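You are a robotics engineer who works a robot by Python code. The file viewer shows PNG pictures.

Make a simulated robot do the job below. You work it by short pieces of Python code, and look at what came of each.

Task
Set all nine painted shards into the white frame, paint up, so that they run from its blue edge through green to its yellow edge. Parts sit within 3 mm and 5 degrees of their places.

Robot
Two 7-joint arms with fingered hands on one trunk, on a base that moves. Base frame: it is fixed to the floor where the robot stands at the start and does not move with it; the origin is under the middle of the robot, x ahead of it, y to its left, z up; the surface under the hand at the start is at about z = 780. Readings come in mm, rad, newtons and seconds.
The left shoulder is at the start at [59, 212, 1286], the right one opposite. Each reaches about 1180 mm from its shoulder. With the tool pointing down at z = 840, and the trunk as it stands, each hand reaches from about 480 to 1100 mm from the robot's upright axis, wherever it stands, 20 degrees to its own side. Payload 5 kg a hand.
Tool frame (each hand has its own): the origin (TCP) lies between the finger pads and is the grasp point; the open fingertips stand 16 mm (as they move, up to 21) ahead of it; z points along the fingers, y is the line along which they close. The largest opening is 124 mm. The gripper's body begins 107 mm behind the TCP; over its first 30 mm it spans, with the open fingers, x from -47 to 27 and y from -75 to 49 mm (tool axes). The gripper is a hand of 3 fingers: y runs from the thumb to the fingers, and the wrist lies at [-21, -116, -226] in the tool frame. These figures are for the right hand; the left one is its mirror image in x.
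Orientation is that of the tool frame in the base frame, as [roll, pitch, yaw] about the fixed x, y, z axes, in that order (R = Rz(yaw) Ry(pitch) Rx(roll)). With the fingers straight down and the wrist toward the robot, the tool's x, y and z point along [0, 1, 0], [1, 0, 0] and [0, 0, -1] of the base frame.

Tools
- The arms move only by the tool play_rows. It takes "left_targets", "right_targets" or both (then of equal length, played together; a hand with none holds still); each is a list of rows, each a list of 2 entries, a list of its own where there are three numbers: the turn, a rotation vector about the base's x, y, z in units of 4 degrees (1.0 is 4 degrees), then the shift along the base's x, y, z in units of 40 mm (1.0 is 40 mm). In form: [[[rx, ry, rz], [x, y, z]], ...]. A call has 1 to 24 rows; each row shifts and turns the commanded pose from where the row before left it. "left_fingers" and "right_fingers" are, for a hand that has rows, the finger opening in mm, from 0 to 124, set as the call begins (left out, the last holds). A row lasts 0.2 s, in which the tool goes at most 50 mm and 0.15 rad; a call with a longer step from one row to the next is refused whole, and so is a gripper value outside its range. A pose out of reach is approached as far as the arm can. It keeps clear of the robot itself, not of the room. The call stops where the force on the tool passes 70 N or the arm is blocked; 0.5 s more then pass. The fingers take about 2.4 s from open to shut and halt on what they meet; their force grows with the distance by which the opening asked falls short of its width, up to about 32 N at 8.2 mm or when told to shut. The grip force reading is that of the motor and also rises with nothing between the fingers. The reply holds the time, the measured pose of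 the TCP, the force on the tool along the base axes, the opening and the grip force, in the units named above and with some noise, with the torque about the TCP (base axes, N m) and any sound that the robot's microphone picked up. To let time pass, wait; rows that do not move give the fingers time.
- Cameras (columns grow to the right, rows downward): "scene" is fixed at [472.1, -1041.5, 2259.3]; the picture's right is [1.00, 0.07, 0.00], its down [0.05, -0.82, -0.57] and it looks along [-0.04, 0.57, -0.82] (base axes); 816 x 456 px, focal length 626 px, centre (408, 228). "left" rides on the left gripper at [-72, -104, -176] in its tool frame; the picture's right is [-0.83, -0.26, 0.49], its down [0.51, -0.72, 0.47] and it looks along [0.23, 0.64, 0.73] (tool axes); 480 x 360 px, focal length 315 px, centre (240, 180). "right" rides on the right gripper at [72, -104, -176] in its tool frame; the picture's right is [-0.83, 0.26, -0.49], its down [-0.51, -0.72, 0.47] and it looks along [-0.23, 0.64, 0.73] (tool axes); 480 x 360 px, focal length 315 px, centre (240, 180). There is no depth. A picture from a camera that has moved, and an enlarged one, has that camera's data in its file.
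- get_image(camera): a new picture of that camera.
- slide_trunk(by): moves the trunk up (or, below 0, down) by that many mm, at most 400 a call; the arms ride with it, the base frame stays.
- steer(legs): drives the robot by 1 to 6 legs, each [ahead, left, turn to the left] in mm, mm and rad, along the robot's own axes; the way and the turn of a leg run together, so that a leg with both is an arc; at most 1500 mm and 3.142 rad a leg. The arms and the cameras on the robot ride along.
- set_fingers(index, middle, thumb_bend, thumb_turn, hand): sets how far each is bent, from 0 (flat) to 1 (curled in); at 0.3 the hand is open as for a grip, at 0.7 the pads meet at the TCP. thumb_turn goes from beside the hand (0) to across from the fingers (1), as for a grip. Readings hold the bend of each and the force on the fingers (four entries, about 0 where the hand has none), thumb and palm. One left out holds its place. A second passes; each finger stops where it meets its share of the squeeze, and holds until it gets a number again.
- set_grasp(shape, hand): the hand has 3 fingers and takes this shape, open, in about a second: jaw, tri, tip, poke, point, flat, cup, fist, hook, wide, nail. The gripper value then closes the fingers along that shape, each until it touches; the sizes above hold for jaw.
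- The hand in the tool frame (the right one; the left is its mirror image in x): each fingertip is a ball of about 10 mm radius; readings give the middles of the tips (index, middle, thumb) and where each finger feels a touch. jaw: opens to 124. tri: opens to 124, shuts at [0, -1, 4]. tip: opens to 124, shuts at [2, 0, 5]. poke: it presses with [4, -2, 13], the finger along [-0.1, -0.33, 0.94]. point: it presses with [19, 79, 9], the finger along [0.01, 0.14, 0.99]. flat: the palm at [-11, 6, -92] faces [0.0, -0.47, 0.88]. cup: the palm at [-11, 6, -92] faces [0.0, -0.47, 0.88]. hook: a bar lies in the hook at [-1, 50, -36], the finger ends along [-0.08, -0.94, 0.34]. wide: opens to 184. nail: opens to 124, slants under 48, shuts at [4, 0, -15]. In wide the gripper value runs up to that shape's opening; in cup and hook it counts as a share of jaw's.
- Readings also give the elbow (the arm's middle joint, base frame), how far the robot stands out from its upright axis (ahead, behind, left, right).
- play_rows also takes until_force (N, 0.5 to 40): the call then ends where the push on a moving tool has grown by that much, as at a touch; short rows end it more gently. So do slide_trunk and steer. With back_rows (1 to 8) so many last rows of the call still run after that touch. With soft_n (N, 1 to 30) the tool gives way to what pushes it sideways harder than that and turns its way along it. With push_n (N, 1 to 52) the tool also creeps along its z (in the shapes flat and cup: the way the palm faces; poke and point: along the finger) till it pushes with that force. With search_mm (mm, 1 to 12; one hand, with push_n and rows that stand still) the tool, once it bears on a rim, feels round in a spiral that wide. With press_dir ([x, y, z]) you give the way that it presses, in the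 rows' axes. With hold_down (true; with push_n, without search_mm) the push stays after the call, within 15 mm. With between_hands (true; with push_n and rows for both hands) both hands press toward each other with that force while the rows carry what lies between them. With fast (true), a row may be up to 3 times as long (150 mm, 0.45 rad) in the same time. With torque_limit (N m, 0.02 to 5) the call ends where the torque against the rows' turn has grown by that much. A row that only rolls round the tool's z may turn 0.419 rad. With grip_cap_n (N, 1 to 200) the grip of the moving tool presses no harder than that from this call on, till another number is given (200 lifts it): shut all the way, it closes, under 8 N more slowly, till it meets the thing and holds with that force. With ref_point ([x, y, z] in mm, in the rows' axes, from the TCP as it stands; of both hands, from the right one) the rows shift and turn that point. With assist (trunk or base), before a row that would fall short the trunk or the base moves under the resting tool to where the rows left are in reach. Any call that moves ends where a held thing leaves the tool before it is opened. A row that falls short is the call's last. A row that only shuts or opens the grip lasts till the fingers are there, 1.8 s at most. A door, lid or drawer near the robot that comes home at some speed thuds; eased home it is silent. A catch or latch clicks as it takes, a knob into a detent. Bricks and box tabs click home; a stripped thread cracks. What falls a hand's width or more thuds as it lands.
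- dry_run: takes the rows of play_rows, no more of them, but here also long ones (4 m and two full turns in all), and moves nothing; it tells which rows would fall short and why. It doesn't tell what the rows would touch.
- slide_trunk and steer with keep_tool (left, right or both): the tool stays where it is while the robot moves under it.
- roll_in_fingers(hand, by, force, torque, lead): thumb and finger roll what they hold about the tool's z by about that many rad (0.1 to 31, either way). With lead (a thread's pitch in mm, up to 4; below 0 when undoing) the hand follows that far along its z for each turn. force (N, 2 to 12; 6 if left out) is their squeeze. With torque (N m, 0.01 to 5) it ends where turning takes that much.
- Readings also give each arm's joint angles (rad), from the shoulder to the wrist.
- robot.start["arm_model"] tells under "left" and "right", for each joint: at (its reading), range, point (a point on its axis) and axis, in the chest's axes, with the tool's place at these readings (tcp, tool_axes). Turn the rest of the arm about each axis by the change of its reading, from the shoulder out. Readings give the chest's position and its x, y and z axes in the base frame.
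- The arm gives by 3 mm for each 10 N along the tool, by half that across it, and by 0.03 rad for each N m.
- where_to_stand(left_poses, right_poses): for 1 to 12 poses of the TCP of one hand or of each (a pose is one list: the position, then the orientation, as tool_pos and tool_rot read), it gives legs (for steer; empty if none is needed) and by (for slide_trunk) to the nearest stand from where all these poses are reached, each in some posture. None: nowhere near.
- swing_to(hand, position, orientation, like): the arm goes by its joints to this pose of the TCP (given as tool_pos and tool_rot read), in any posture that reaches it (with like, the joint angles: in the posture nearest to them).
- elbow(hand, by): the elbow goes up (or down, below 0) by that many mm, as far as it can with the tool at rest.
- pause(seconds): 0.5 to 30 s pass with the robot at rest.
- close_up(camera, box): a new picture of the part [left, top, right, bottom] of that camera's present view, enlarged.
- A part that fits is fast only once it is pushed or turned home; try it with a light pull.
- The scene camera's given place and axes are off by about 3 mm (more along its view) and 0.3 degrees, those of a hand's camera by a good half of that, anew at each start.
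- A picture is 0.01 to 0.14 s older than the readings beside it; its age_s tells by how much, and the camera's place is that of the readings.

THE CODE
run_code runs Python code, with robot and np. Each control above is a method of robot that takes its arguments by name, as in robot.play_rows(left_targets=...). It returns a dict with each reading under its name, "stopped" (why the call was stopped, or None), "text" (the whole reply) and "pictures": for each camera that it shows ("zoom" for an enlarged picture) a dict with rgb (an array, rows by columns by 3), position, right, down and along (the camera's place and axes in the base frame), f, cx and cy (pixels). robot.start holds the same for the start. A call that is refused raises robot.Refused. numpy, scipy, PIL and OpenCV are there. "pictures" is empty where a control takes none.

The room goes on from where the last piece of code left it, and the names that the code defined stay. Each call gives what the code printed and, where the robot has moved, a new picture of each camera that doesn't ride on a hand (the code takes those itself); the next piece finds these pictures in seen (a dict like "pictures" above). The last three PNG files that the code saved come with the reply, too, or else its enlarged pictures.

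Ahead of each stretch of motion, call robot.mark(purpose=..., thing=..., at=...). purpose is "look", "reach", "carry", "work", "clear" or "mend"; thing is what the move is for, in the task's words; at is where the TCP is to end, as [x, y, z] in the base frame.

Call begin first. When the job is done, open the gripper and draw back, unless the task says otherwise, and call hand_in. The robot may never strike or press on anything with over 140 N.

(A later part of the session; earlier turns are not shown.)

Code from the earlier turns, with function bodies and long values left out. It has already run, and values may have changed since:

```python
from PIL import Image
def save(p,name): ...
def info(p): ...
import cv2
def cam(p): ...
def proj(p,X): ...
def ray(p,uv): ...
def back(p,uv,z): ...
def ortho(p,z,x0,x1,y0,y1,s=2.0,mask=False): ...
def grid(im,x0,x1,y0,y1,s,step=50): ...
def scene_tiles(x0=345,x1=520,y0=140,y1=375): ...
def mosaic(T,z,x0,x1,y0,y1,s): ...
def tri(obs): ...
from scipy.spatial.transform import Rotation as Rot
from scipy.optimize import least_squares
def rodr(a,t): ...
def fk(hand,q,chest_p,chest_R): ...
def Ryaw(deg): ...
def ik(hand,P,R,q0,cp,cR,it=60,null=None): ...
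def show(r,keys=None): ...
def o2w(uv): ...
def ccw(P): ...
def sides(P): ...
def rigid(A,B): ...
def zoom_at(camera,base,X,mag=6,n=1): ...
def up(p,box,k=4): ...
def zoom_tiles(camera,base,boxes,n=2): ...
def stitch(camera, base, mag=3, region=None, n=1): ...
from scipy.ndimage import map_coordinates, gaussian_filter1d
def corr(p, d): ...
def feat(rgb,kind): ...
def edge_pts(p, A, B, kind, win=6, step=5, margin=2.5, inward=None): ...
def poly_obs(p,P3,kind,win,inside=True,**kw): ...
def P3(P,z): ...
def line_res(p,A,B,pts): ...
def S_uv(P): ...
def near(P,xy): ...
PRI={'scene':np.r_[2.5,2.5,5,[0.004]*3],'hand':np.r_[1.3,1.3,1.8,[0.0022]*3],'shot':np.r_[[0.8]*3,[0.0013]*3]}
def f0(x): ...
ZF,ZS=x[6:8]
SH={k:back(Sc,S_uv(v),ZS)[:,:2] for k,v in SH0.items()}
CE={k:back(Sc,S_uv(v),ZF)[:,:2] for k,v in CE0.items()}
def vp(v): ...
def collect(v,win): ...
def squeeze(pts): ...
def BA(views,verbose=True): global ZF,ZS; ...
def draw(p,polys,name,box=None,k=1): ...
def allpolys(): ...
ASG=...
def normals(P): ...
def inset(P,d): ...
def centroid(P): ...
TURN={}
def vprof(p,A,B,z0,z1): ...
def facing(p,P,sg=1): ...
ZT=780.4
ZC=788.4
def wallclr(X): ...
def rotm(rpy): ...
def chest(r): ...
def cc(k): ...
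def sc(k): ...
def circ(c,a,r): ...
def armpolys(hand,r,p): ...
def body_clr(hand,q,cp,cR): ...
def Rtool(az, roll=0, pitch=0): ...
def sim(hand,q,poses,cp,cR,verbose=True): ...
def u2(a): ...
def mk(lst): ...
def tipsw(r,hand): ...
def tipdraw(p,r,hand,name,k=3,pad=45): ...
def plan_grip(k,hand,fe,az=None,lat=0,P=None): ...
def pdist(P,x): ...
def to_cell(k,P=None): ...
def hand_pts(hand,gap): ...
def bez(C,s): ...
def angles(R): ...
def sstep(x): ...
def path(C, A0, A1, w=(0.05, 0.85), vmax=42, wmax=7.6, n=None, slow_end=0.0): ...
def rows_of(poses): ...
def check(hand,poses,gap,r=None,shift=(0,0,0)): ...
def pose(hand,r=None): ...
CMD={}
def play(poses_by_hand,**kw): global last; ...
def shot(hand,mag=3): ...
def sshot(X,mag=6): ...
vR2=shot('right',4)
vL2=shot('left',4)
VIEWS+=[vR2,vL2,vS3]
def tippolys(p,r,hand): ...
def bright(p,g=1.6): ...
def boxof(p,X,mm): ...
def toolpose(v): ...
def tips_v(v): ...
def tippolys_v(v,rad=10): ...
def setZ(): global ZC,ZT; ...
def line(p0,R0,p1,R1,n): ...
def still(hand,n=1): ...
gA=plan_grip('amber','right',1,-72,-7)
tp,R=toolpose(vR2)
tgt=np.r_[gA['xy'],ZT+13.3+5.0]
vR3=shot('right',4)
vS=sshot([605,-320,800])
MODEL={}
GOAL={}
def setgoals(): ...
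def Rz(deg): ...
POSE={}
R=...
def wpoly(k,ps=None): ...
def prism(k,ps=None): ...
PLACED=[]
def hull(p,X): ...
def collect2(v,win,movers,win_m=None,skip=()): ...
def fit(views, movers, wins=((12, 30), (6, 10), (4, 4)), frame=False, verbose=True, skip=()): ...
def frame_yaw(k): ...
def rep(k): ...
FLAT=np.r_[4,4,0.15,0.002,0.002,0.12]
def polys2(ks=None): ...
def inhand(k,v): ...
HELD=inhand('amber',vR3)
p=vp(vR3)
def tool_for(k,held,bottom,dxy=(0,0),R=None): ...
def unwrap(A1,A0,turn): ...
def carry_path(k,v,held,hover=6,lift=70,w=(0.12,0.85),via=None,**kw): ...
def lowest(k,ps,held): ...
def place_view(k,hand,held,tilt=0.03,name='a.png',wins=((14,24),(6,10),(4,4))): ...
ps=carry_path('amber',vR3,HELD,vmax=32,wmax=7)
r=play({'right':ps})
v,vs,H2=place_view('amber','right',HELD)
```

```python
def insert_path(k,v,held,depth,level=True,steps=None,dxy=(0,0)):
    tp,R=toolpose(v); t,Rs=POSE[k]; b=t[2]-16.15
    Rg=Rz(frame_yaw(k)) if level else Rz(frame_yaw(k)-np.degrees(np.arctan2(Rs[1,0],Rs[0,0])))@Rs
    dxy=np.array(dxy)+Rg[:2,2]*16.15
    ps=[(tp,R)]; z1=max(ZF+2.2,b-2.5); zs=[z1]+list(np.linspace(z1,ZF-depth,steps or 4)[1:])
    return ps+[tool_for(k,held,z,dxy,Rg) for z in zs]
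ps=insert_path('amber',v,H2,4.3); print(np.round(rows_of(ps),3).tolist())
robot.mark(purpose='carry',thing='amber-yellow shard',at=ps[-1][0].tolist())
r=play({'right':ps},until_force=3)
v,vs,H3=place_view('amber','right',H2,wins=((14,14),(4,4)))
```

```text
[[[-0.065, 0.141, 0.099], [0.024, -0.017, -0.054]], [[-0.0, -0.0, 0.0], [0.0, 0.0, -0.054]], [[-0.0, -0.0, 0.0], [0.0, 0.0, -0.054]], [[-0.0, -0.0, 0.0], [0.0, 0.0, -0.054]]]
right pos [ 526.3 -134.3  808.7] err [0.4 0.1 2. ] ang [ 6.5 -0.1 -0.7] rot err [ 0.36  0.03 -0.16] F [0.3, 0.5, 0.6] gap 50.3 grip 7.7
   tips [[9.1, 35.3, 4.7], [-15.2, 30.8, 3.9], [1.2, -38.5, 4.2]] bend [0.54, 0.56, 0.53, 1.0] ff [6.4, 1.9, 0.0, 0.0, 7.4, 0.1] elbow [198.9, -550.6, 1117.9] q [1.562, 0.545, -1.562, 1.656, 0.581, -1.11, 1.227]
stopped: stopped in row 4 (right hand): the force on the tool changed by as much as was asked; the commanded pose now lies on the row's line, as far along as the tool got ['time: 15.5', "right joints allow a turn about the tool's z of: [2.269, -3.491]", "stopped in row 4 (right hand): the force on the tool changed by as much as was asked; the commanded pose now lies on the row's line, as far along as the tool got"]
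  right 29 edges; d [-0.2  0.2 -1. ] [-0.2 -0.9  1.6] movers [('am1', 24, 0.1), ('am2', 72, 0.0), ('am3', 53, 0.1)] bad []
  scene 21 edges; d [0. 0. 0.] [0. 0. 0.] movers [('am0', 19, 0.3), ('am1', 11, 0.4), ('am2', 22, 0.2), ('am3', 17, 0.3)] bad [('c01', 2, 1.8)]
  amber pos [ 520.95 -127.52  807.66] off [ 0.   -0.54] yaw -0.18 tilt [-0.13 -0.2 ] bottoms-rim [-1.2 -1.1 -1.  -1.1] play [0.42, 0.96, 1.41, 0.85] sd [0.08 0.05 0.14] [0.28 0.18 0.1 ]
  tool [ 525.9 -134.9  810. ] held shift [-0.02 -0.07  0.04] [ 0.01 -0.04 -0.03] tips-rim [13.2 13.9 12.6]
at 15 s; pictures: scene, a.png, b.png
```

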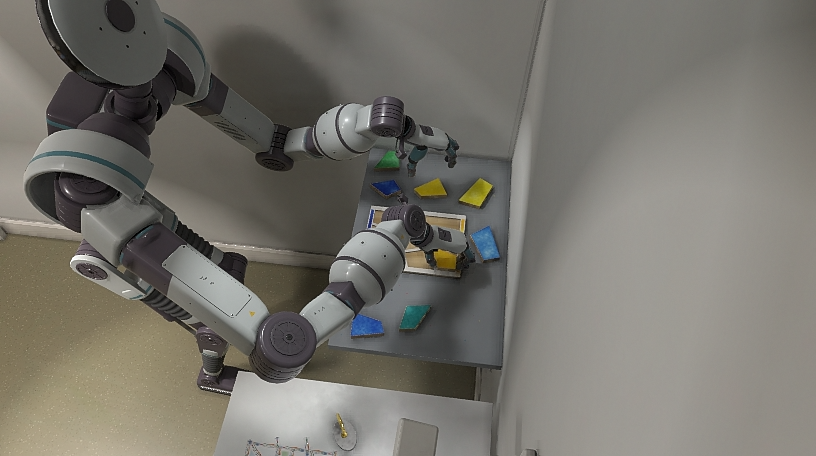

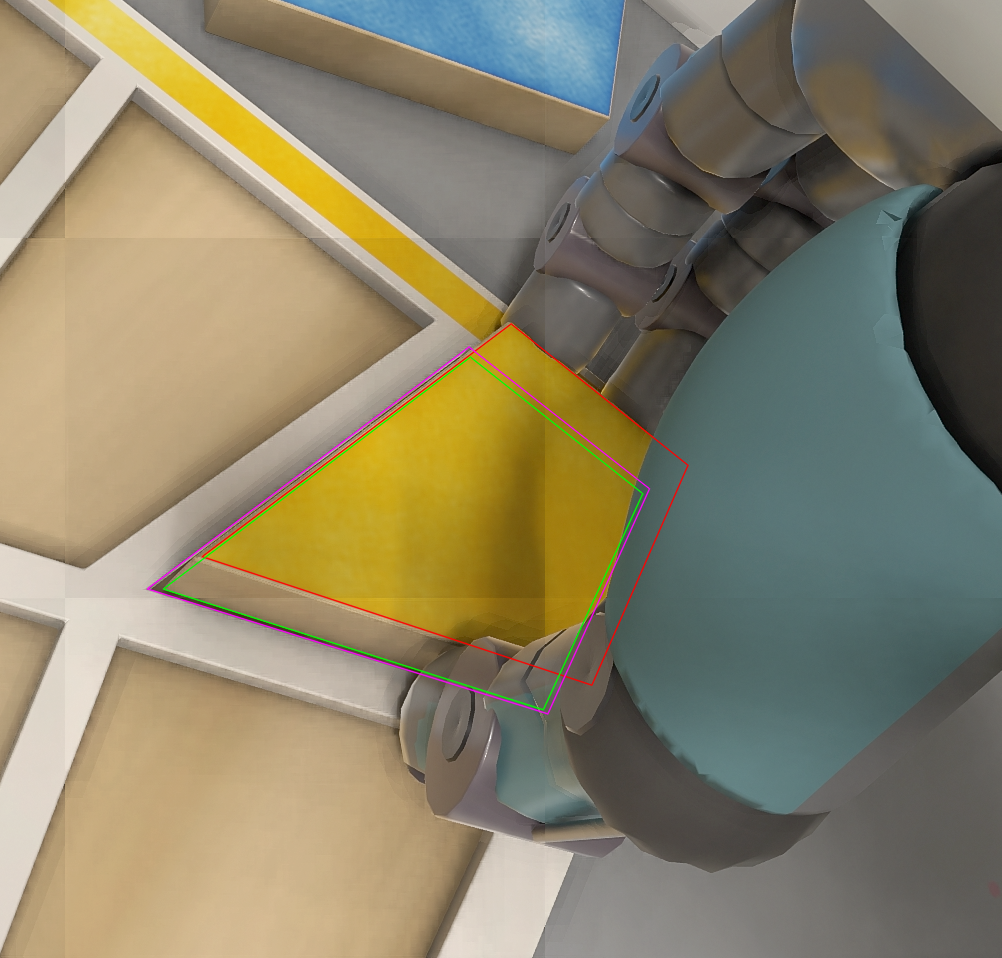

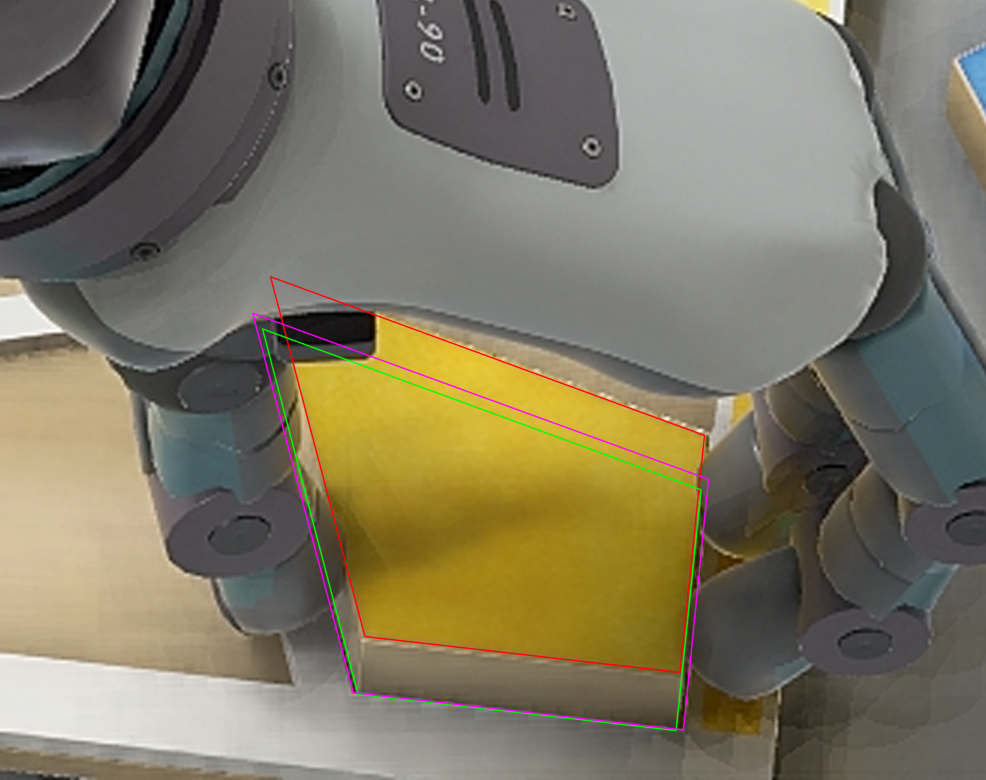

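```python
def seated_view(k,hand,name='a.png'):
    v=shot(hand,4); t,R=POSE[k]; POSE[k]=(np.r_[GOAL[k],ZC+16.15],Rz(frame_yaw(k))); vs=sshot([430,-65,795])
    fit([v,vs],{k:np.r_[2,2,4,0.06,0.06,0.04]},wins=((14,24),(6,10),(4,4)),frame=True)
    pol=polys2([k])+[(P3(CE[ASG[k]],ZF),(255,0,255))]
    p=vp(v); draw(bright(p,1.3),pol,name,boxof(p,POSE[k][0],85)); p=vp(vs); draw(bright(p,1.3),pol,'b.png',boxof(p,POSE[k][0],75),3)
    return v,vs
robot.mark(purpose='clear',thing='amber-yellow shard',at=CMD['right'][0].tolist())
r=play({'right':still('right')},right_fingers=62)
v,vs=seated_view('amber','right')
```

```text
right pos [ 526.4 -134.3  808.6] err [ 0.1  0.  -0.1] ang [ 6.5 -0.1 -0.7] rot err [0. 0. 0.] F [-0.3, -0.7, 0.3] gap 62.4 grip 0.1
   tips [[9.2, 40.7, 5.5], [-15.8, 39.8, 5.0], [0.1, -42.1, 4.5]] bend [0.5, 0.5, 0.5, 1.0] ff [0.0, 0.1, 0.1, 0.0, 0.0, 0.0] elbow [198.5, -549.9, 1119.9] q [1.562, 0.543, -1.562, 1.656, 0.583, -1.11, 1.225]
stopped: None ['time: 16.9', "right joints allow a turn about the tool's z of: [2.269, -3.491]"]
  right 29 edges; d [-0.2  0.2 -1. ] [-0.1 -0.9  1.5] movers [('am0', 8, 9.8), ('am1', 37, 0.4), ('am2', 61, 0.1), ('am3', 62, 0.1)] bad []
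  scene 21 edges; d [0. 0. 0.] [0. 0. 0.] movers [('am0', 19, 0.2), ('am1', 14, 0.2), ('am2', 22, 0.1), ('am3', 18, 0.1)] bad []
  amber pos [ 520.57 -126.42  803.75] off [-0.29  0.56] yaw 0.51 tilt [-0.51 -0.32] bottoms-rim [-5.3 -4.9 -4.6 -5.1] play [1.42, 1.13, 0.41, 0.49] sd [0.08 0.06 0.15] [0.29 0.18 0.11]
  frame moved [0.01 0.02] 0.02
at 17 s; pictures: scene, a.png, b.png
```

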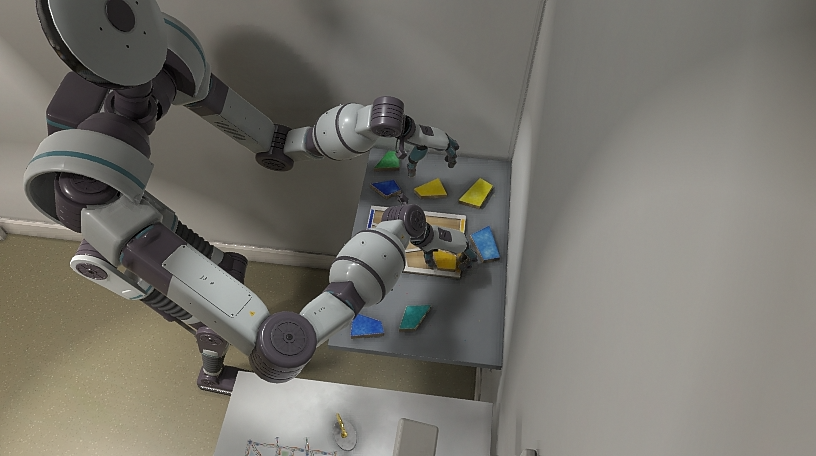

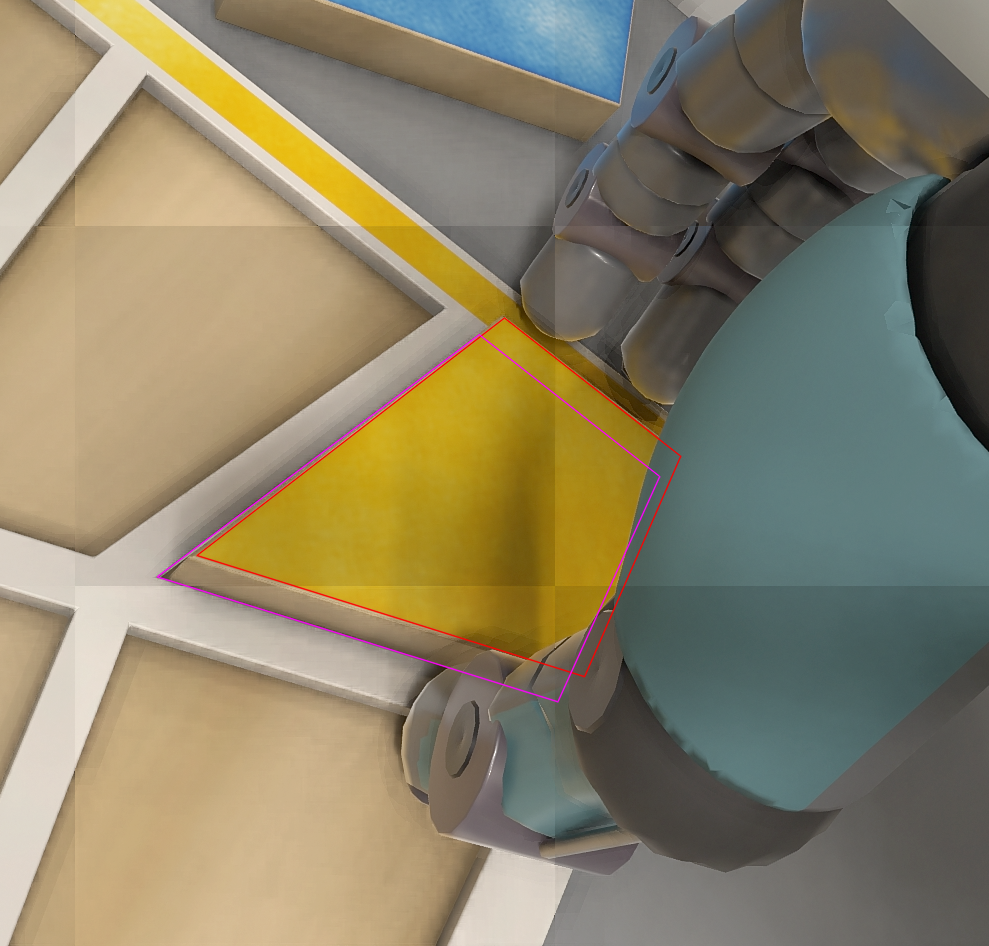

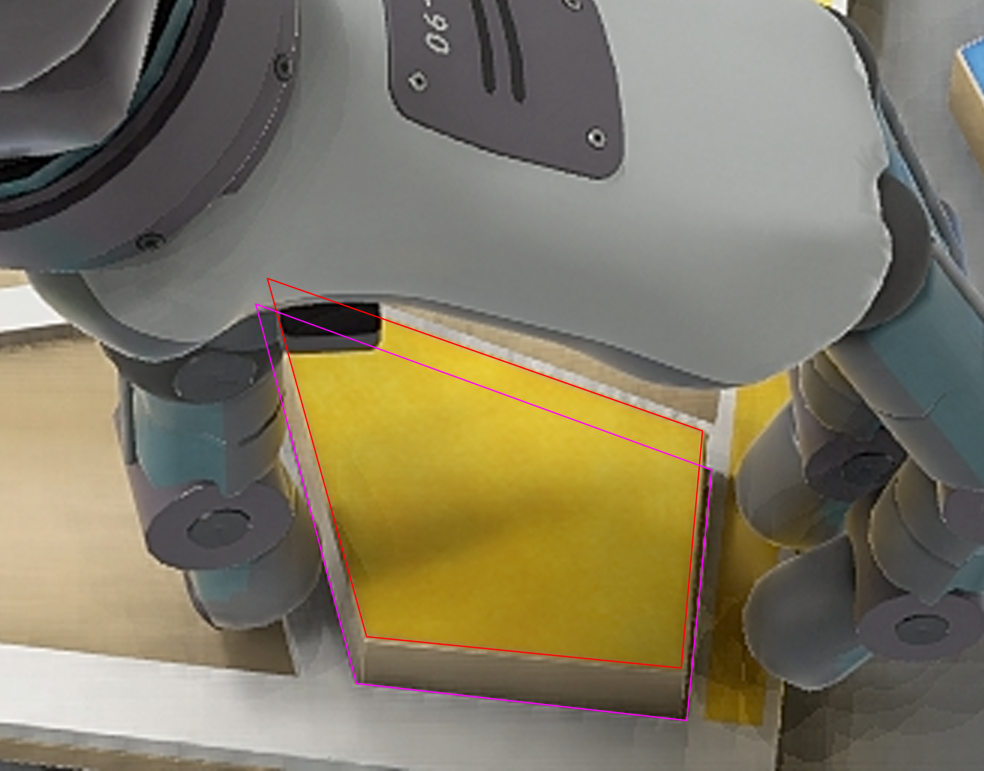

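```python
PLACED.append('amber'); ZC=ZF-5.0; t,R=POSE['amber']; POSE['amber']=(np.r_[t[:2],ZC+16.15],Rz(np.degrees(np.arctan2(R[1,0],R[0,0]))))
TX={'right':np.array([8.3,-15.2,0.5]),'left':np.array([-8.0,15.3,-0.2])}
def reach_path(tp,R,e,A1,lift=70,w=(0.12,0.85),via=None,turn=0,**kw):
    A0=angles(R); e=np.array(e,float)
    C=[tp,tp+[0,0,lift*0.7],tp+[0,0,lift]+(e-tp)*[0.15,0.15,0]]+([np.array(via)] if via is not None else [])+[e+[0,0,lift*1.1]+(tp-e)*[0.05,0.05,0],e+[0,0,lift*0.9],e]
    A0[0]+=turn
    return path(C,A0,A1,w=w,slow_end=1,**kw)
def tipclr(hand,ps,gap,sub=4):
    # least distance of the fingertip balls (r 11.5) to shards and frame along a path
    T=np.c_[TX[hand],np.array([1,1,-1])*(gap/2+10),[5.3,5.3,4.4]]; best={}
    for (p0,R0),(p1,R1) in zip(ps[:-1],ps[1:]):
        for s in np.linspace(0,1,sub+1)[1:]:
            for b in (p0+T@R0.T)*(1-s)+(p1+T@R1.T)*s:
                for k in list(POSE)+['frame']:
                    P,zt=(CE[k],ZF) if k=='frame' else (prism(k)[:4,:2],POSE[k][0][2])
                    d=np.hypot(max(pdist(P,b[:2]),0),max(b[2]-zt,0))-10; best[k]=min(best.get(k,99),d)
    return {k:round(float(d),1) for k,d in best.items() if d<15}
def pick_view(k,hand,name='a.png',mag=3):
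    v=shot(hand,mag); vs=sshot(POSE[k][0]); fit([v,vs],{k:np.r_[0.3,0.3,0.05,0.001,0.001,0.005]},wins=((14,14),(4,4)))
    print('  tool',toolpose(v)[0].round(1),angles(toolpose(v)[1]).round(1),'tips above table',(tips_v(v)[:,2]-ZT).round(1))
    p=vp(v); draw(bright(p,1.3),polys2([k])+tippolys_v(v,9),name,boxof(p,POSE[k][0],85),1.3); return v
gL=plan_grip('lime','right',2,None,0); print(gL)
tp,R=toolpose(v); ps=reach_path(tp,R,np.r_[gL['xy'],ZT+15.8+4.7],(gL['az'],0,-0.8)); check('right',ps,74); print(tipclr('right',ps,74))
robot.mark(purpose='reach',thing='lime-green shard',at=ps[-1][0].tolist())
r=play({'right':ps},right_fingers=74)
v=pick_view('lime','right')
```

```text
{'k': 'lime', 'hand': 'right', 'az': np.float64(-10.216783046025009), 'xy': array([ 311.02757864, -222.19033412]), 'gap': np.float64(56.871526523360245), 'ys': array([ 38.43576326,  38.43576326, -38.43576326]), 'margins': [(38, 28), (15, 51), (38, 31)]}
right rows 11 max step 36.7 3.3 err 0 {'el': 394, 'bul': 260, 'wr': 219, 'cam': 271, 'hand': 86} elbow [ 110. -652. 1098.] [ 1.41  0.8  -1.63  2.21  0.33 -1.51  1.69]
{'lime': 8.2, 'amber': 8.8, 'frame': 4.9}
right pos [ 311.9 -221.1  798.3] err [ 0.9  1.1 -2.1] ang [-9.9  0.4 -0.7] rot err [-0.38  0.15  0.32] F [-0.8, -0.1, 0.0] gap 73.3 grip 0.0
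   tips [[8.8, 46.2, 4.7], [-16.6, 46.8, 5.3], [0.6, -48.3, 4.0]] bend [0.46, 0.46, 0.47, 0.99] ff [0.0, 0.0, 0.0, 0.0, 0.0, 0.1] elbow [108.8, -650.7, 1093.9] q [1.405, 0.798, -1.614, 2.206, 0.33, -1.513, 1.679]
stopped: None ['time: 19.5', "right joints allow a turn about the tool's z of: [1.222, -1.396]"]
  right 31 edges; d [ 0.4 -0.9 -0.8] [ 0.4 -0.  -0.5] movers [('li0', 36, 0.2), ('li2', 38, 0.5), ('li3', 32, 0.1)] bad []
  scene 19 edges; d [0. 0. 0.] [0. 0. 0.] movers [('li0', 23, 0.2), ('li1', 27, 0.3), ('li2', 20, 0.2)] bad []
  lime pos [ 311.01 -222.15  796.04] off [-138.19  -96.22] yaw -113.24 tilt [-0.02 -0.  ] bottoms-rim [-12.7 -12.7 -12.7 -12.7] play [-111.76, 152.65, 54.52, -173.82] sd [0.05 0.06 0.05] [0.06 0.05 0.12]
  tool [ 311.4 -219.9  799.8] [-9.8  0.3 -0.6] tips above table [15.6 15.2 15.4]
at 20 s; pictures: scene, a.png
```

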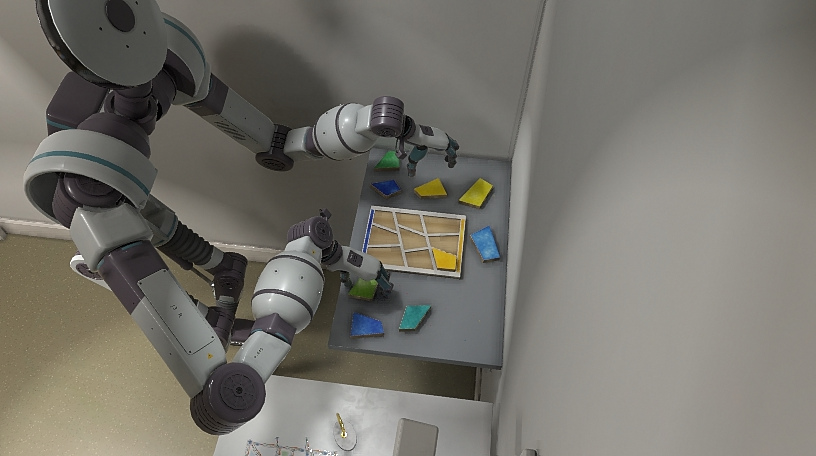

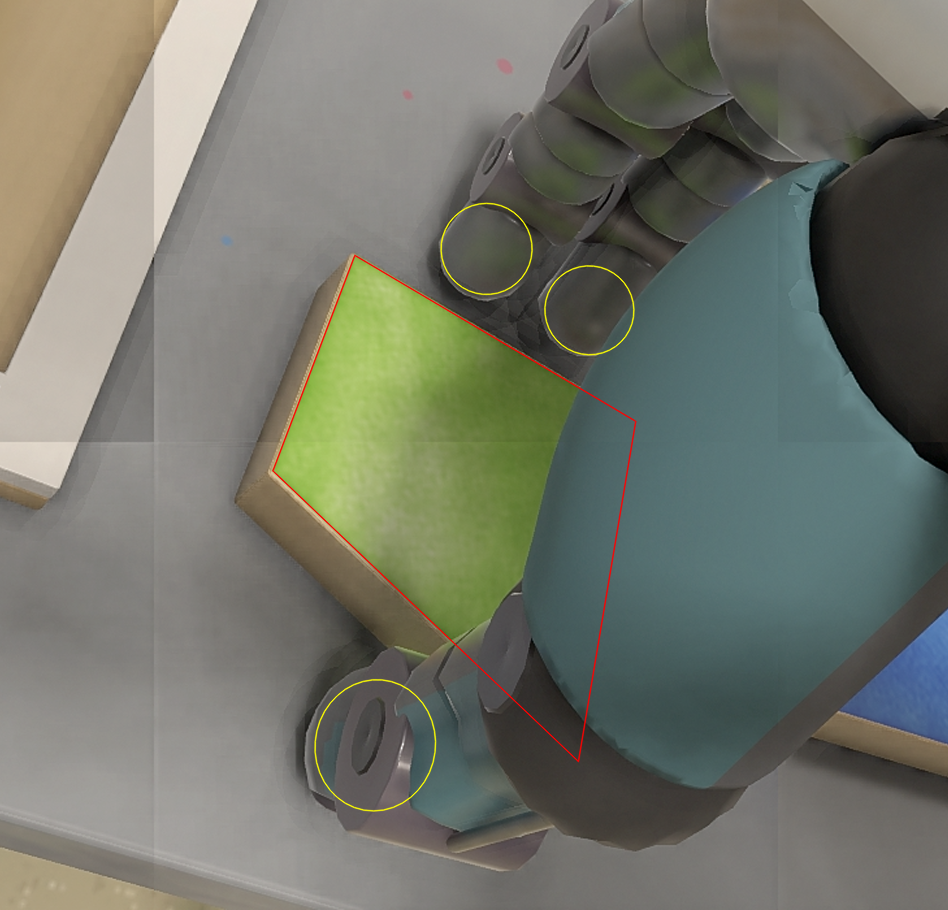

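```python
def close_on(k,hand,v,g,h=14.2,cap=8,name='a.png',R1=None):
    tp,R=toolpose(v); R1=R if R1 is None else R1; zt=(np.array([[TX[hand][0],35,5.0],[TX[hand][1],35,5.0],[0,-38,4.2]])@R1.T)[:,2].mean()
    e=np.r_[g['xy'],ZT+h-zt]; print('  correction',(e-tp).round(1))
    r=play({hand:[(tp,R),(e,R1),(e,R1)]},**{hand+'_fingers':0},grip_cap_n=cap); print('  touch',r.get(hand+'_touch'))
    v=shot(hand,4); vs=sshot(POSE[k][0]); fit([v,vs],{k:FLAT}); held=inhand(k,v)
    print('  held',held[0].round(1),'tips above table',(tips_v(v)[:,2]-ZT).round(1))
    p=vp(v); draw(bright(p,1.3),polys2([k])+tippolys_v(v,9),name,boxof(p,POSE[k][0],80)); return v,held
v,HELD=close_on('lime','right',v,gL)
ps=carry_path('lime',v,HELD,vmax=32,wmax=7.4,w=(0.1,0.9)); check('right',ps,56); print(lowest('lime',ps,HELD)); print(robot.dry_run(right_targets=rows_of(ps))['text'])
```

```text
correction [-0.4 -2.3 -1.1]
right pos [ 311.8 -223.6  798.3] err [ 0.8 -1.4 -0.4] ang [-9.9  0.4 -0.7] rot err [-0.14 -0.1  -0.08] F [0.1, -1.0, -0.7] gap 57.8 grip 0.1
   tips [[8.3, 37.3, 5.3], [-14.6, 37.6, 5.3], [-0.4, -40.0, 3.7]] bend [0.52, 0.52, 0.5, 1.0] ff [0.6, 0.1, 0.1, 0.0, 0.5, 0.0] elbow [110.0, -649.4, 1095.5] q [1.401, 0.805, -1.614, 2.208, 0.326, -1.508, 1.679]
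stopped: None ['time: 20.4', "right joints allow a turn about the tool's z of: [1.222, -1.396]"]
  touch [[8.6, 27.7, 5.1], None, [-3.6, -30.3, 3.9]]
  right 33 edges; d [-1.1 -1.3  0.7] [ 0.5 -0.5 -1.3] movers [('li0', 43, 0.2), ('li2', 53, 0.4), ('li3', 43, 0.0)] bad []
  scene 19 edges; d [0. 0. 0.] [0. 0. 0.] movers [('li0', 20, 0.3), ('li1', 27, 0.4), ('li2', 18, 0.1)] bad []
  lime pos [ 311.01 -222.13  796.02] off [-138.17  -96.2 ] yaw -113.22 tilt [-0.14 -0.03] bottoms-rim [-12.7 -12.8 -12.7 -12.6] play [-111.72, 152.63, 54.5, -173.78] sd [0.05 0.05 0.08] [0.11 0.09 0.12]
  held [0.4 0.  2.8] tips above table [14.  14.1 14.8]
right rows 21 max step 20.6 7.0 err 0 {'el': 378, 'bul': 197, 'wr': 128, 'cam': 259, 'hand': 173} elbow [ 219. -551. 1174.] [ 1.71  0.55 -1.7   1.44  2.   -0.93 -1.17]
[(311, -220, 779), (311, -220, 788), (316, -216, 807), (323, -211, 819), (331, -205, 826), (339, -200, 831), (347, -194, 834), (354, -189, 837), (361, -184, 838), (368, -179, 840), (375, -174, 841), (383, -169, 841), (390, -164, 841), (397, -159, 841), (405, -153, 840), (413, -148, 839), (422, -142, 837), (431, -136, 832), (441, -130, 825), (447, -125, 814), (449, -124, 802), (449, -124, 798)]
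every row is in reach
right fingertips at the last pose, as now bent (base frame): [[436.0, -92.0, 812.0], [459.0, -86.0, 812.0], [462.0, -165.0, 812.0]]
at 20 s; pictures: scene, a.png
```

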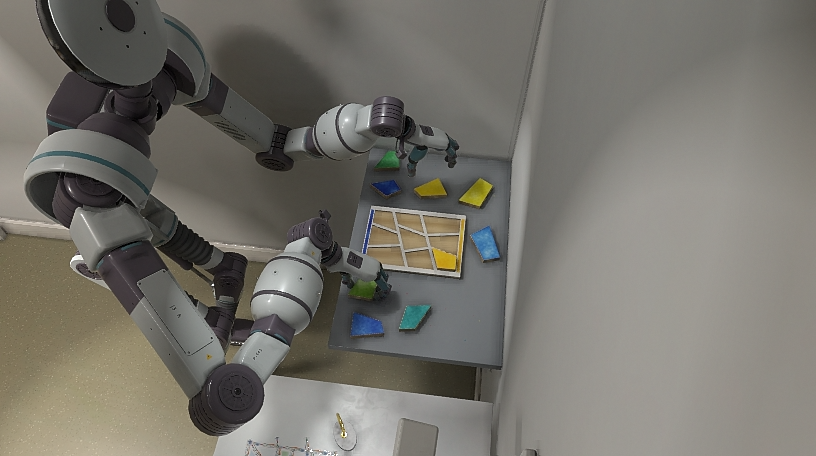

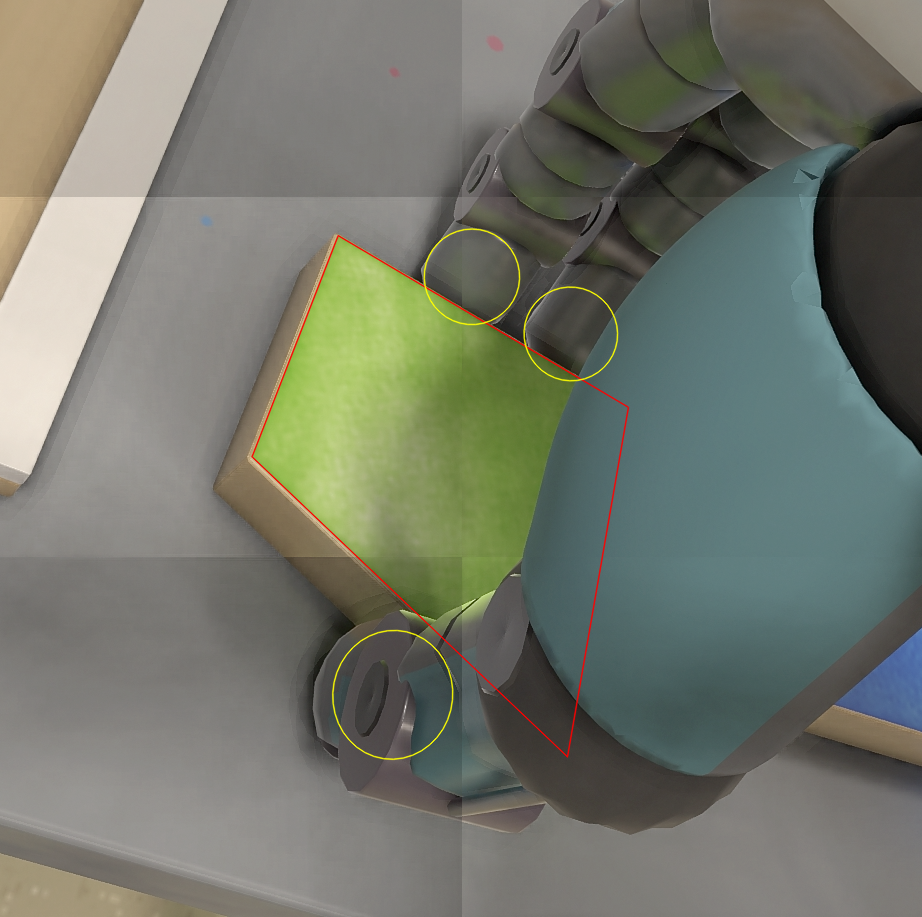

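```python
ps=[ps[0]]*3+ps
robot.mark(purpose='carry',thing='lime-green shard',at=ps[-1][0].tolist())
r=play({'right':ps}); print(r.get('right_touch'))
v,vs,H2=place_view('lime','right',HELD)
```

```text
right pos [ 451.5 -125.3  817.3] err [-0.6 -1.4 -0.2] ang [103.4   0.   -0.5] rot err [-0.08  0.29 -0.02] F [1.0, 0.0, -1.0] gap 52.8 grip 7.5
   tips [[8.7, 32.8, 3.7], [-16.4, 35.8, 4.0], [-0.5, -38.3, 2.4]] bend [0.55, 0.53, 0.53, 1.0] ff [3.6, 3.2, 0.0, 0.1, 6.8, 0.1] elbow [216.2, -550.5, 1169.1] q [1.695, 0.546, -1.679, 1.431, 1.988, -0.941, -1.162]
stopped: None ['time: 25.6', "right joints allow a turn about the tool's z of: [0.524, -2.269]"]
[[7.9, 25.7, 4.8], [-16.2, 27.6, 3.6], [-1.0, -30.3, 2.6]]
  right 42 edges; d [-0.8  1.6 -1.3] [ 0.5  0.9 -1.3] movers [('li0', 31, 0.0), ('li2', 47, 0.0), ('li3', 45, 0.1)] bad []
  scene 28 edges; d [0. 0. 0.] [0. 0. 0.] movers [] bad []
  lime pos [ 454.71 -127.44  815.14] off [ 2.61 -3.58] yaw 5.19 tilt [ 1.23 -0.5 ] bottoms-rim [6.7 5.3 6.3 7.4] play [-4.57, -3.93, 2.37, 0.13] sd [0.1  0.65 1.06] [0.45 0.53 0.26]
  tool [ 451.9 -126.7  817.9] held shift [-2.93 -1.36 -0.08] [-0.74  0.88 -5.31] tips-rim [21.9 21.7 22.5]
at 26 s; pictures: scene, a.png, b.png
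```

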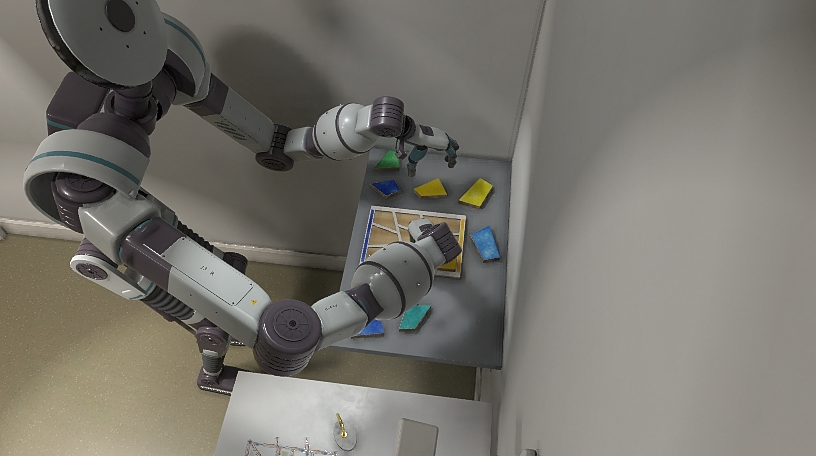

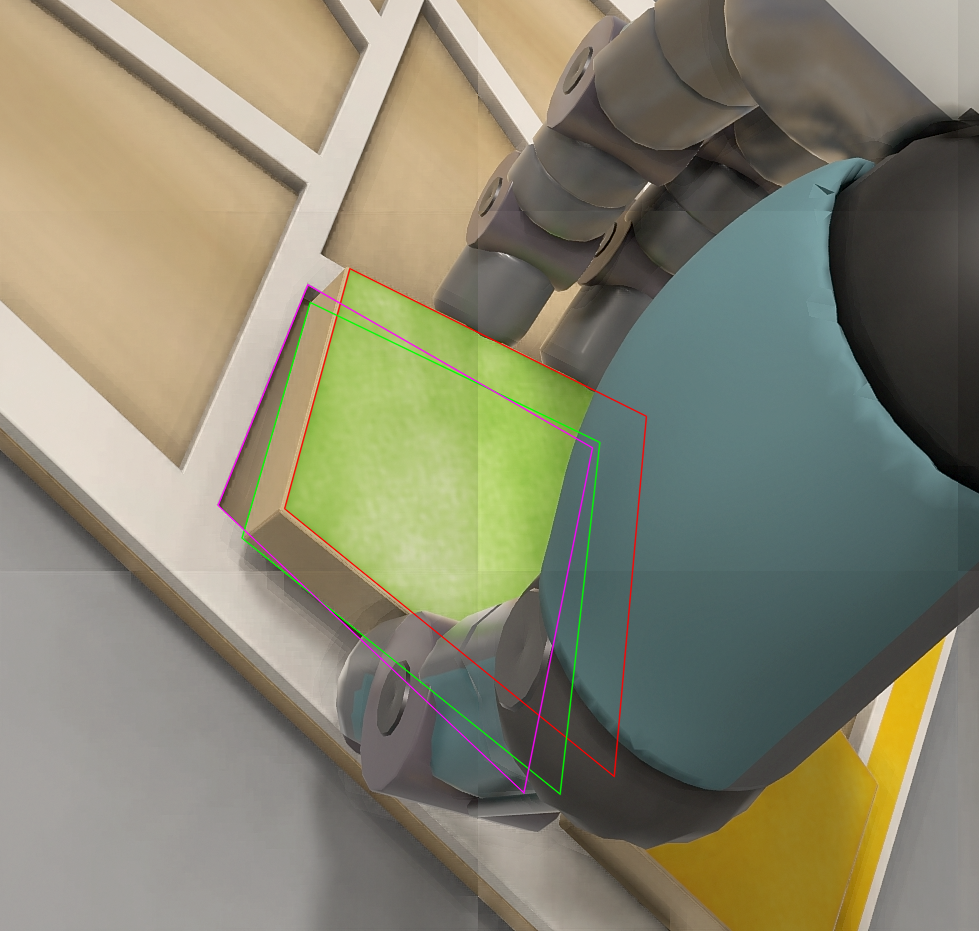

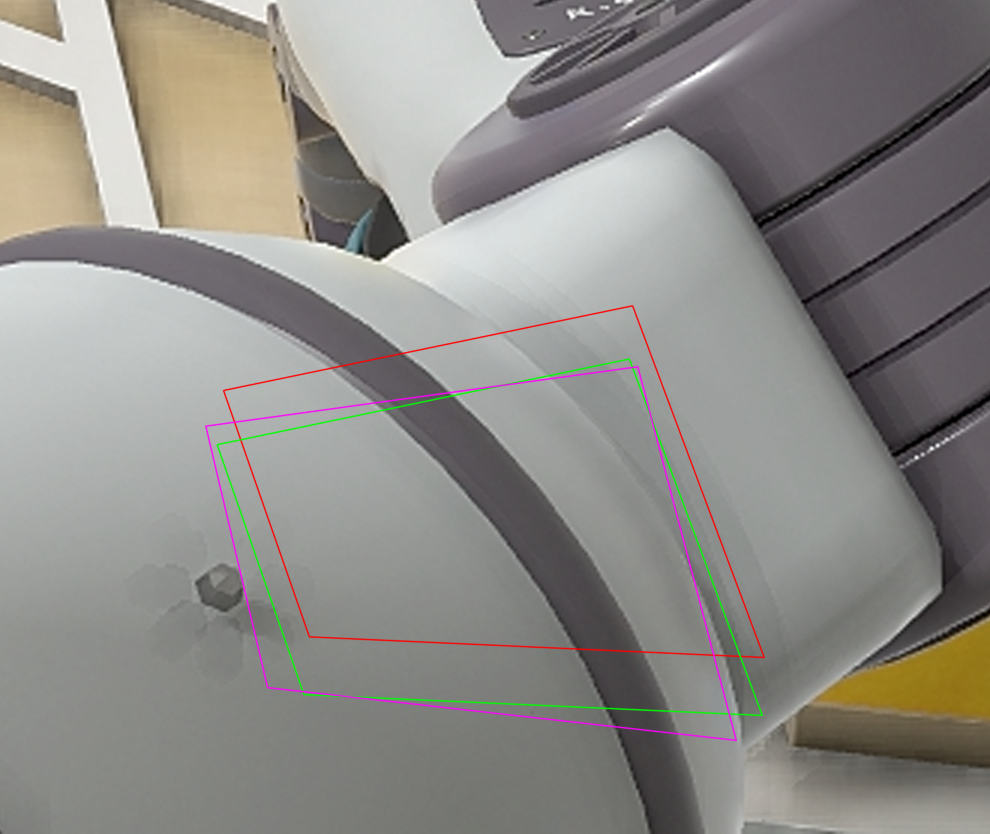

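```python
def bottom_pts(p,A,B,nrm,win=6,step=5,margin=3):
    rgb=p['rgb']; h,w=rgb.shape[:2]; L=np.linalg.norm(B-A); m=(A+B)/2; eye=np.array(p['position'])
    if (eye-m)@nrm/np.linalg.norm(eye-m)<0.17: return np.zeros((0,2))
    a,b=proj(p,A+(B-A)*margin/L),proj(p,B-(B-A)*margin/L); l=np.linalg.norm(b-a); t=(b-a)/l; n=np.array([-t[1],t[0]])
    if (proj(p,m+[0,0,1])-proj(p,m))@n>0: n=-n
    ss=np.arange(0,l,step); ds=np.arange(-win-3,win+3.01,0.25); al=np.arange(-3,3.1)
    C=a+ss[:,None]*t; C=C[(C[:,0]>win+6)&(C[:,0]<w-win-6)&(C[:,1]>win+6)&(C[:,1]<h-win-6)]
    if len(C)<4: return np.zeros((0,2))
    G=C[:,None,None]+ds[None,:,None,None]*n+al[None,None,:,None]*t-0.5
    col=np.stack([map_coordinates(rgb[...,i],[G[...,1],G[...,0]],order=1,output=float) for i in range(3)],-1).mean(2)
    D=np.linalg.norm(gaussian_filter1d(col,3,axis=1,order=1)*4,axis=2); out=[]
    for i in range(len(C)):
        d=D[i]; pk=[j for j in range(12,len(ds)-12) if d[j]>=d[j-1] and d[j]>d[j+1] and d[j]>5]
        if not pk: continue
        mx=max(d[j] for j in pk); j=[j for j in pk if d[j]>0.5*mx][0]; r_,g_,b_=col[i,j-12:j-8].mean(0)
        if not(r_>g_>b_ and 0.17<(r_-b_)/r_<0.65): continue
        out.append(C[i]+(ds[j]+0.125*(d[j-1]-d[j+1])/(d[j-1]-2*d[j]+d[j+1]-1e-12))*n)
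    out=np.array(out).reshape(-1,2)
    if len(out)<6: return np.zeros((0,2))
    s=(out-a)@t; e=(out-a)@n; best=None; rng=np.random.default_rng(0)
    for _ in range(80):
        i,j=rng.choice(len(s),2,replace=False)
        if abs(s[i]-s[j])<step*1.5: continue
        k=(e[i]-e[j])/(s[i]-s[j])
        if abs(k)>0.03: continue
        inl=np.abs(e-e[i]-k*(s-s[i]))<0.5
        if best is None or inl.sum()>best.sum(): best=inl
    return out[best] if best is not None and best.sum()>=8 else np.zeros((0,2))
def bottom_obs(p,k,ps=None,win=6):
    B=prism(k,ps)[4:]; n=np.c_[normals(B[:,:2]),np.zeros(4)]
    return [(i,pts) for i in range(4) for pts in [bottom_pts(p,B[i],B[(i+1)%4],n[i],win)] if len(pts)]
def bottom_dz(p,k,ps=None):
    B=prism(k,ps)[4:]; out=[]
    for i,pts in bottom_obs(p,k,ps):
        e0=line_res(p,B[i],B[(i+1)%4],pts).mean(); e1=line_res(p,B[i]+[0,0,1],B[(i+1)%4]+[0,0,1],pts).mean(); out.append((i,len(pts),round(float(e0/(e0-e1)),2),round(float(abs(e0-e1)),1)))
    return out
def flatpose(k):
    th,R,t,e=rigid(MODEL[k][:,:2],SH[k]); return np.r_[t,ZS],Rz(np.degrees(th))
for vv,ks in [(vL2,['yellow','lemon','sky']),(VIEWS[3],['lime','teal','blue','amber']),(VIEWS[2],['sky','amber']),(vR2,['amber'])]:
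    for k in ks: print(k,bottom_dz(vp(vv),k,flatpose(k)))
print('held lime',bottom_dz(vp(v),'lime'))
p=vp(v); u,w=proj(p,prism('lime')[4]).astype(int); Image.fromarray(up(p,[u-60,w-260,u+190,w+130],3)).save('a.png')
```

```text
yellow [(0, 44, 3.05, 1.2), (3, 26, -0.2, 1.5)]
lemon [(2, 22, 4.65, 0.9), (3, 24, -0.36, 1.5)]
sky [(1, 44, -0.15, 2.0)]
lime [(1, 23, 3.93, 1.0)]
teal [(2, 22, 0.15, 1.4)]
blue [(3, 22, 2.86, 1.1)]
amber [(0, 15, 0.54, 1.6), (3, 13, 6.23, 0.8)]
sky [(1, 22, -0.26, 1.1), (2, 29, 0.18, 1.7)]
amber [(0, 24, 0.32, 1.8), (3, 24, 0.51, 2.2)]
amber [(3, 55, 0.07, 1.8)]
held lime [(0, 25, 0.12, 2.8), (3, 43, 0.34, 1.5)]
at 26 s; pictures: a.png
```

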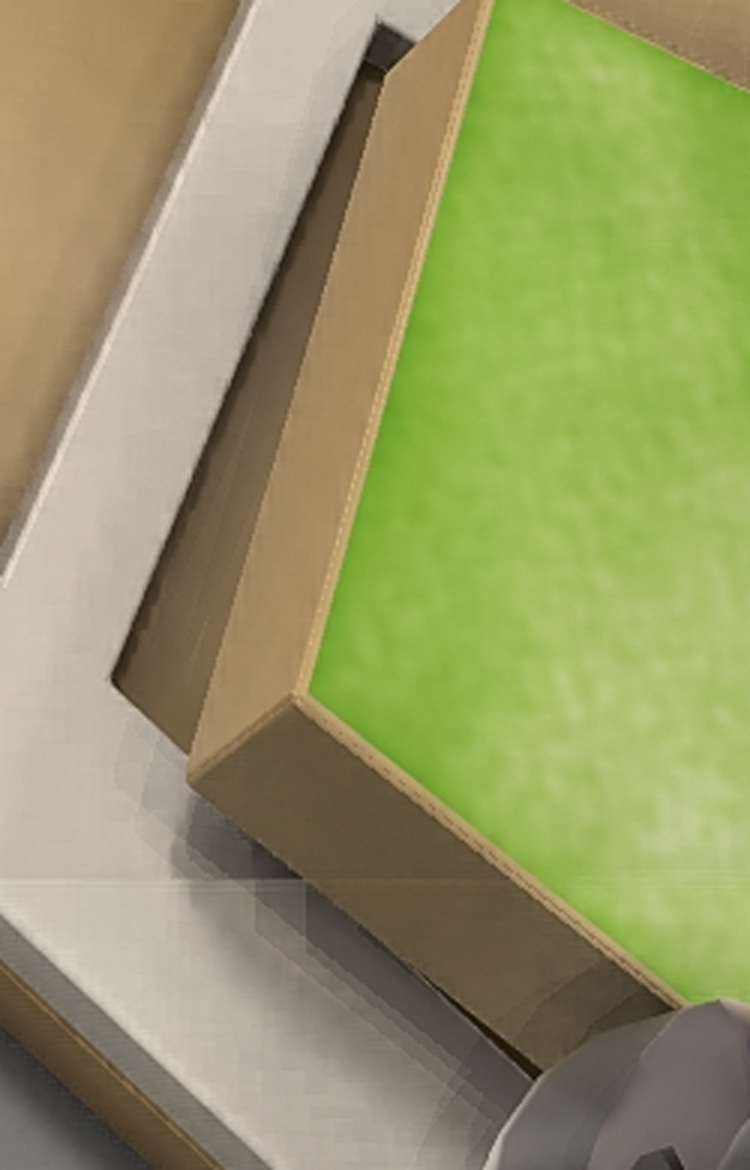

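```python
def fit(views,movers,wins=((12,30),(6,10),(4,4)),frame=False,verbose=True,skip=(),bottoms=False):
    mk_=list(movers); hv=[v for v in views if v['cam']!='scene']; P0={k:POSE[k] for k in mk_}; CE_0={k:P.copy() for k,P in CE.items()}; fc=CE['frame'].mean(0)
    x=np.r_[np.concatenate([v['d'] for v in hv]+[np.zeros(0)]),np.zeros(6*len(mk_)),np.zeros(3 if frame else 0)]; n0=6*len(hv)
    def setx(x):
        for j,v in enumerate(hv): v['d']=x[6*j:6*j+6].copy()
        for j,k in enumerate(mk_):
            d=x[n0+6*j:n0+6*j+6]; POSE[k]=(P0[k][0]+d[:3],Rot.from_rotvec(d[3:]).as_matrix()@P0[k][1])
        if frame:
            R=Rz(np.degrees(x[-1]))[:2,:2]
            for k in CE: CE[k]=(CE_0[k]-fc)@R.T+fc+x[-3:-1]
    for it,(win,wm) in enumerate(wins):
        setx(x); pre=[]
        for v in views:
            sc_=1 if v['cam']!='scene' else 0.5
            collect2(v,max(3,int(win*sc_)),mk_,max(3,int(wm*sc_)),skip)
            if bottoms and it==len(wins)-1 and v['cam']!='scene':
                for k in mk_: v['obs']+=[(k+'_b',i,pts) for i,pts in bottom_obs(vp(v),k,win=3) if len(pts)>=14]
            sq=[squeeze(o[2]) for o in v['obs']]
            pre.append((np.array([q[0] for q in sq]).reshape(-1,2,2),np.array([q[1]*(0.7 if o[0].endswith('_b') else 1) for q,o in zip(sq,v['obs'])])))
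        def f(x,parts=False):
            setx(x); res=[v['d']/PRI['shot'] for v in hv]+[x[n0+6*j:n0+6*j+6]/movers[k] for j,k in enumerate(mk_)]
            if frame: res.append(x[-3:]/[3,3,0.03])
            W={k:wpoly(k) for k in POSE}; W.update({k:P3(P,ZF) for k,P in CE.items()}); W.update({k+'_b':prism(k)[4:]+[0,0,0.15] for k in mk_}); pr=[]
            for v,(pts,wt) in zip(views,pre):
                if not len(wt): pr.append(np.zeros((0,2))); continue
                p=vp(v); a=proj(p,np.array([W[o[0]][o[1]] for o in v['obs']])); b=proj(p,np.array([W[o[0]][(o[1]+1)%4] for o in v['obs']])); t=(b-a)/np.linalg.norm(b-a,axis=1)[:,None]
                e=((pts-a[:,None])*np.c_[-t[:,1],t[:,0]][:,None]).sum(2); pr.append(e); r=(e*wt[:,None]/0.35).ravel(); c2=4 if win<6 else 100
                res.append(np.sign(r)*np.sqrt(c2*np.log1p(r*r/c2)))
            return pr if parts else np.concatenate(res)
        s=least_squares(f,x,x_scale='jac',max_nfev=40); x=s.x
    E=f(x,True); sd=np.sqrt(np.diag(np.linalg.inv(s.jac.T@s.jac)))
    if frame:
        for k,c in ASG.items(): GOAL[k]=centroid(inset(CE[c],1.55))
    if verbose:
        for v,e in zip(views,E):
            print(' ',v['cam'],len(e),'edges; d',v['d'][:3].round(1),(v['d'][3:]*1000).round(1),'movers',[(o[0][:2]+('B' if o[0].endswith('_b') else '')+str(o[1]),len(o[2]),round(float(np.abs(ee).max()),1)) for o,ee in zip(v['obs'],e) if o[0].split('_')[0] in mk_],'bad',[(o[0],o[1],round(float(np.abs(ee).max()),1)) for o,ee in zip(v['obs'],e) if np.abs(ee).max()>1.2 and o[0].split('_')[0] not in mk_])
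        for j,k in enumerate(mk_): print(' ',k,rep(k),'sd',sd[n0+6*j:n0+6*j+3].round(2),np.degrees(sd[n0+6*j+3:n0+6*j+6]).round(2))
        if frame: print('  frame moved',x[-3:-1].round(2),np.degrees(x[-1]).round(2))
def place_view(k,hand,held,tilt=0.03,name='a.png',wins=((14,24),(6,10),(4,4),(4,3)),sz=1.2):
    v=shot(hand,4); tp,R=toolpose(v); POSE[k]=(tp+R@held[0],R@held[1]); vs=sshot([430,-65,795])
    fit([v,vs],{k:np.r_[2,2,sz,tilt,tilt,0.04]},wins=wins,bottoms=True)
    h=inhand(k,v); print('  tool',toolpose(v)[0].round(1),'held shift',(h[0]-held[0]).round(2),np.degrees(Rot.from_matrix(h[1]@held[1].T).as_rotvec()).round(2),'tips-rim',(tips_v(v)[:,2]-ZF).round(1))
    pol=polys2([k])+[(prism(k)[4:],(0,255,0)),(P3(CE[ASG[k]],ZF),(255,0,255))]
    p=vp(v); draw(bright(p,1.3),pol,name,boxof(p,POSE[k][0],80)); p=vp(vs); draw(bright(p,1.3),pol,'b.png',boxof(p,POSE[k][0],75),2)
    return v,vs,h
fit([v,vs],{'lime':np.r_[2,2,1.2,0.03,0.03,0.04]},wins=((4,3),),bottoms=True); H2=inhand('lime',v)
tp,R=toolpose(v); e,Re=tool_for('lime',H2,ZF+2.0)
r=play({'right':line(tp,R,e,Re,3)})
v,vs,H3=place_view('lime','right',H2)
```

```text
right 44 edges; d [-0.8  1.6 -1.3] [ 0.5  0.9 -1.3] movers [('li0', 31, 0.0), ('li2', 47, 0.1), ('li3', 45, 0.1), ('liB0', 25, 0.0), ('liB3', 43, 0.1)] bad []
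  scene 28 edges; d [0. 0. 0.] [0. 0. 0.] movers [] bad []
  lime pos [ 454.72 -127.52  815.29] off [ 2.66 -3.66] yaw 5.16 tilt [ 1.11 -0.47] bottoms-rim [6.8 5.5 6.5 7.5] play [-4.64, -3.94, 2.47, 0.16] sd [0.06 0.24 0.41] [0.18 0.26 0.15]
right pos [ 448.7 -120.8  812.7] err [-0.3  2.  -0.6] ang [98.2  1.   0.3] rot err [-0.21  0.05  0.11] F [0.0, -0.6, -0.2] gap 52.8 grip 7.9
   tips [[8.7, 32.8, 3.7], [-16.4, 35.8, 4.0], [-0.5, -38.3, 2.4]] bend [0.55, 0.53, 0.53, 1.0] ff [3.6, 3.2, 0.1, 0.1, 6.7, 0.1] elbow [211.9, -557.8, 1171.4] q [1.703, 0.565, -1.703, 1.485, 1.92, -0.855, -1.038]
stopped: None ['time: 26.5', "right joints allow a turn about the tool's z of: [0.524, -2.269]"]
  right 44 edges; d [-0.3  0.4 -2.1] [-0.3 -0.4  0.9] movers [('li0', 31, 0.0), ('li2', 48, 0.2), ('li3', 45, 0.1), ('liB0', 28, 0.2), ('liB3', 43, 0.2)] bad []
  scene 30 edges; d [0. 0. 0.] [0. 0. 0.] movers [] bad []
  lime pos [ 451.63 -124.11  810.99] off [-0.13 -0.23] yaw 0.21 tilt [-0.04  0.02] bottoms-rim [2.2 2.3 2.3 2.2] play [0.72, 1.08, 1.12, 0.76] sd [0.08 0.23 0.41] [0.19 0.25 0.15]
  tool [ 448.8 -123.1  813.7] held shift [-0.05  0.06  0.15] [-0.05  0.05 -0.01] tips-rim [17.1 17.3 18.8]
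at 26 s; pictures: scene, a.png, b.png
```

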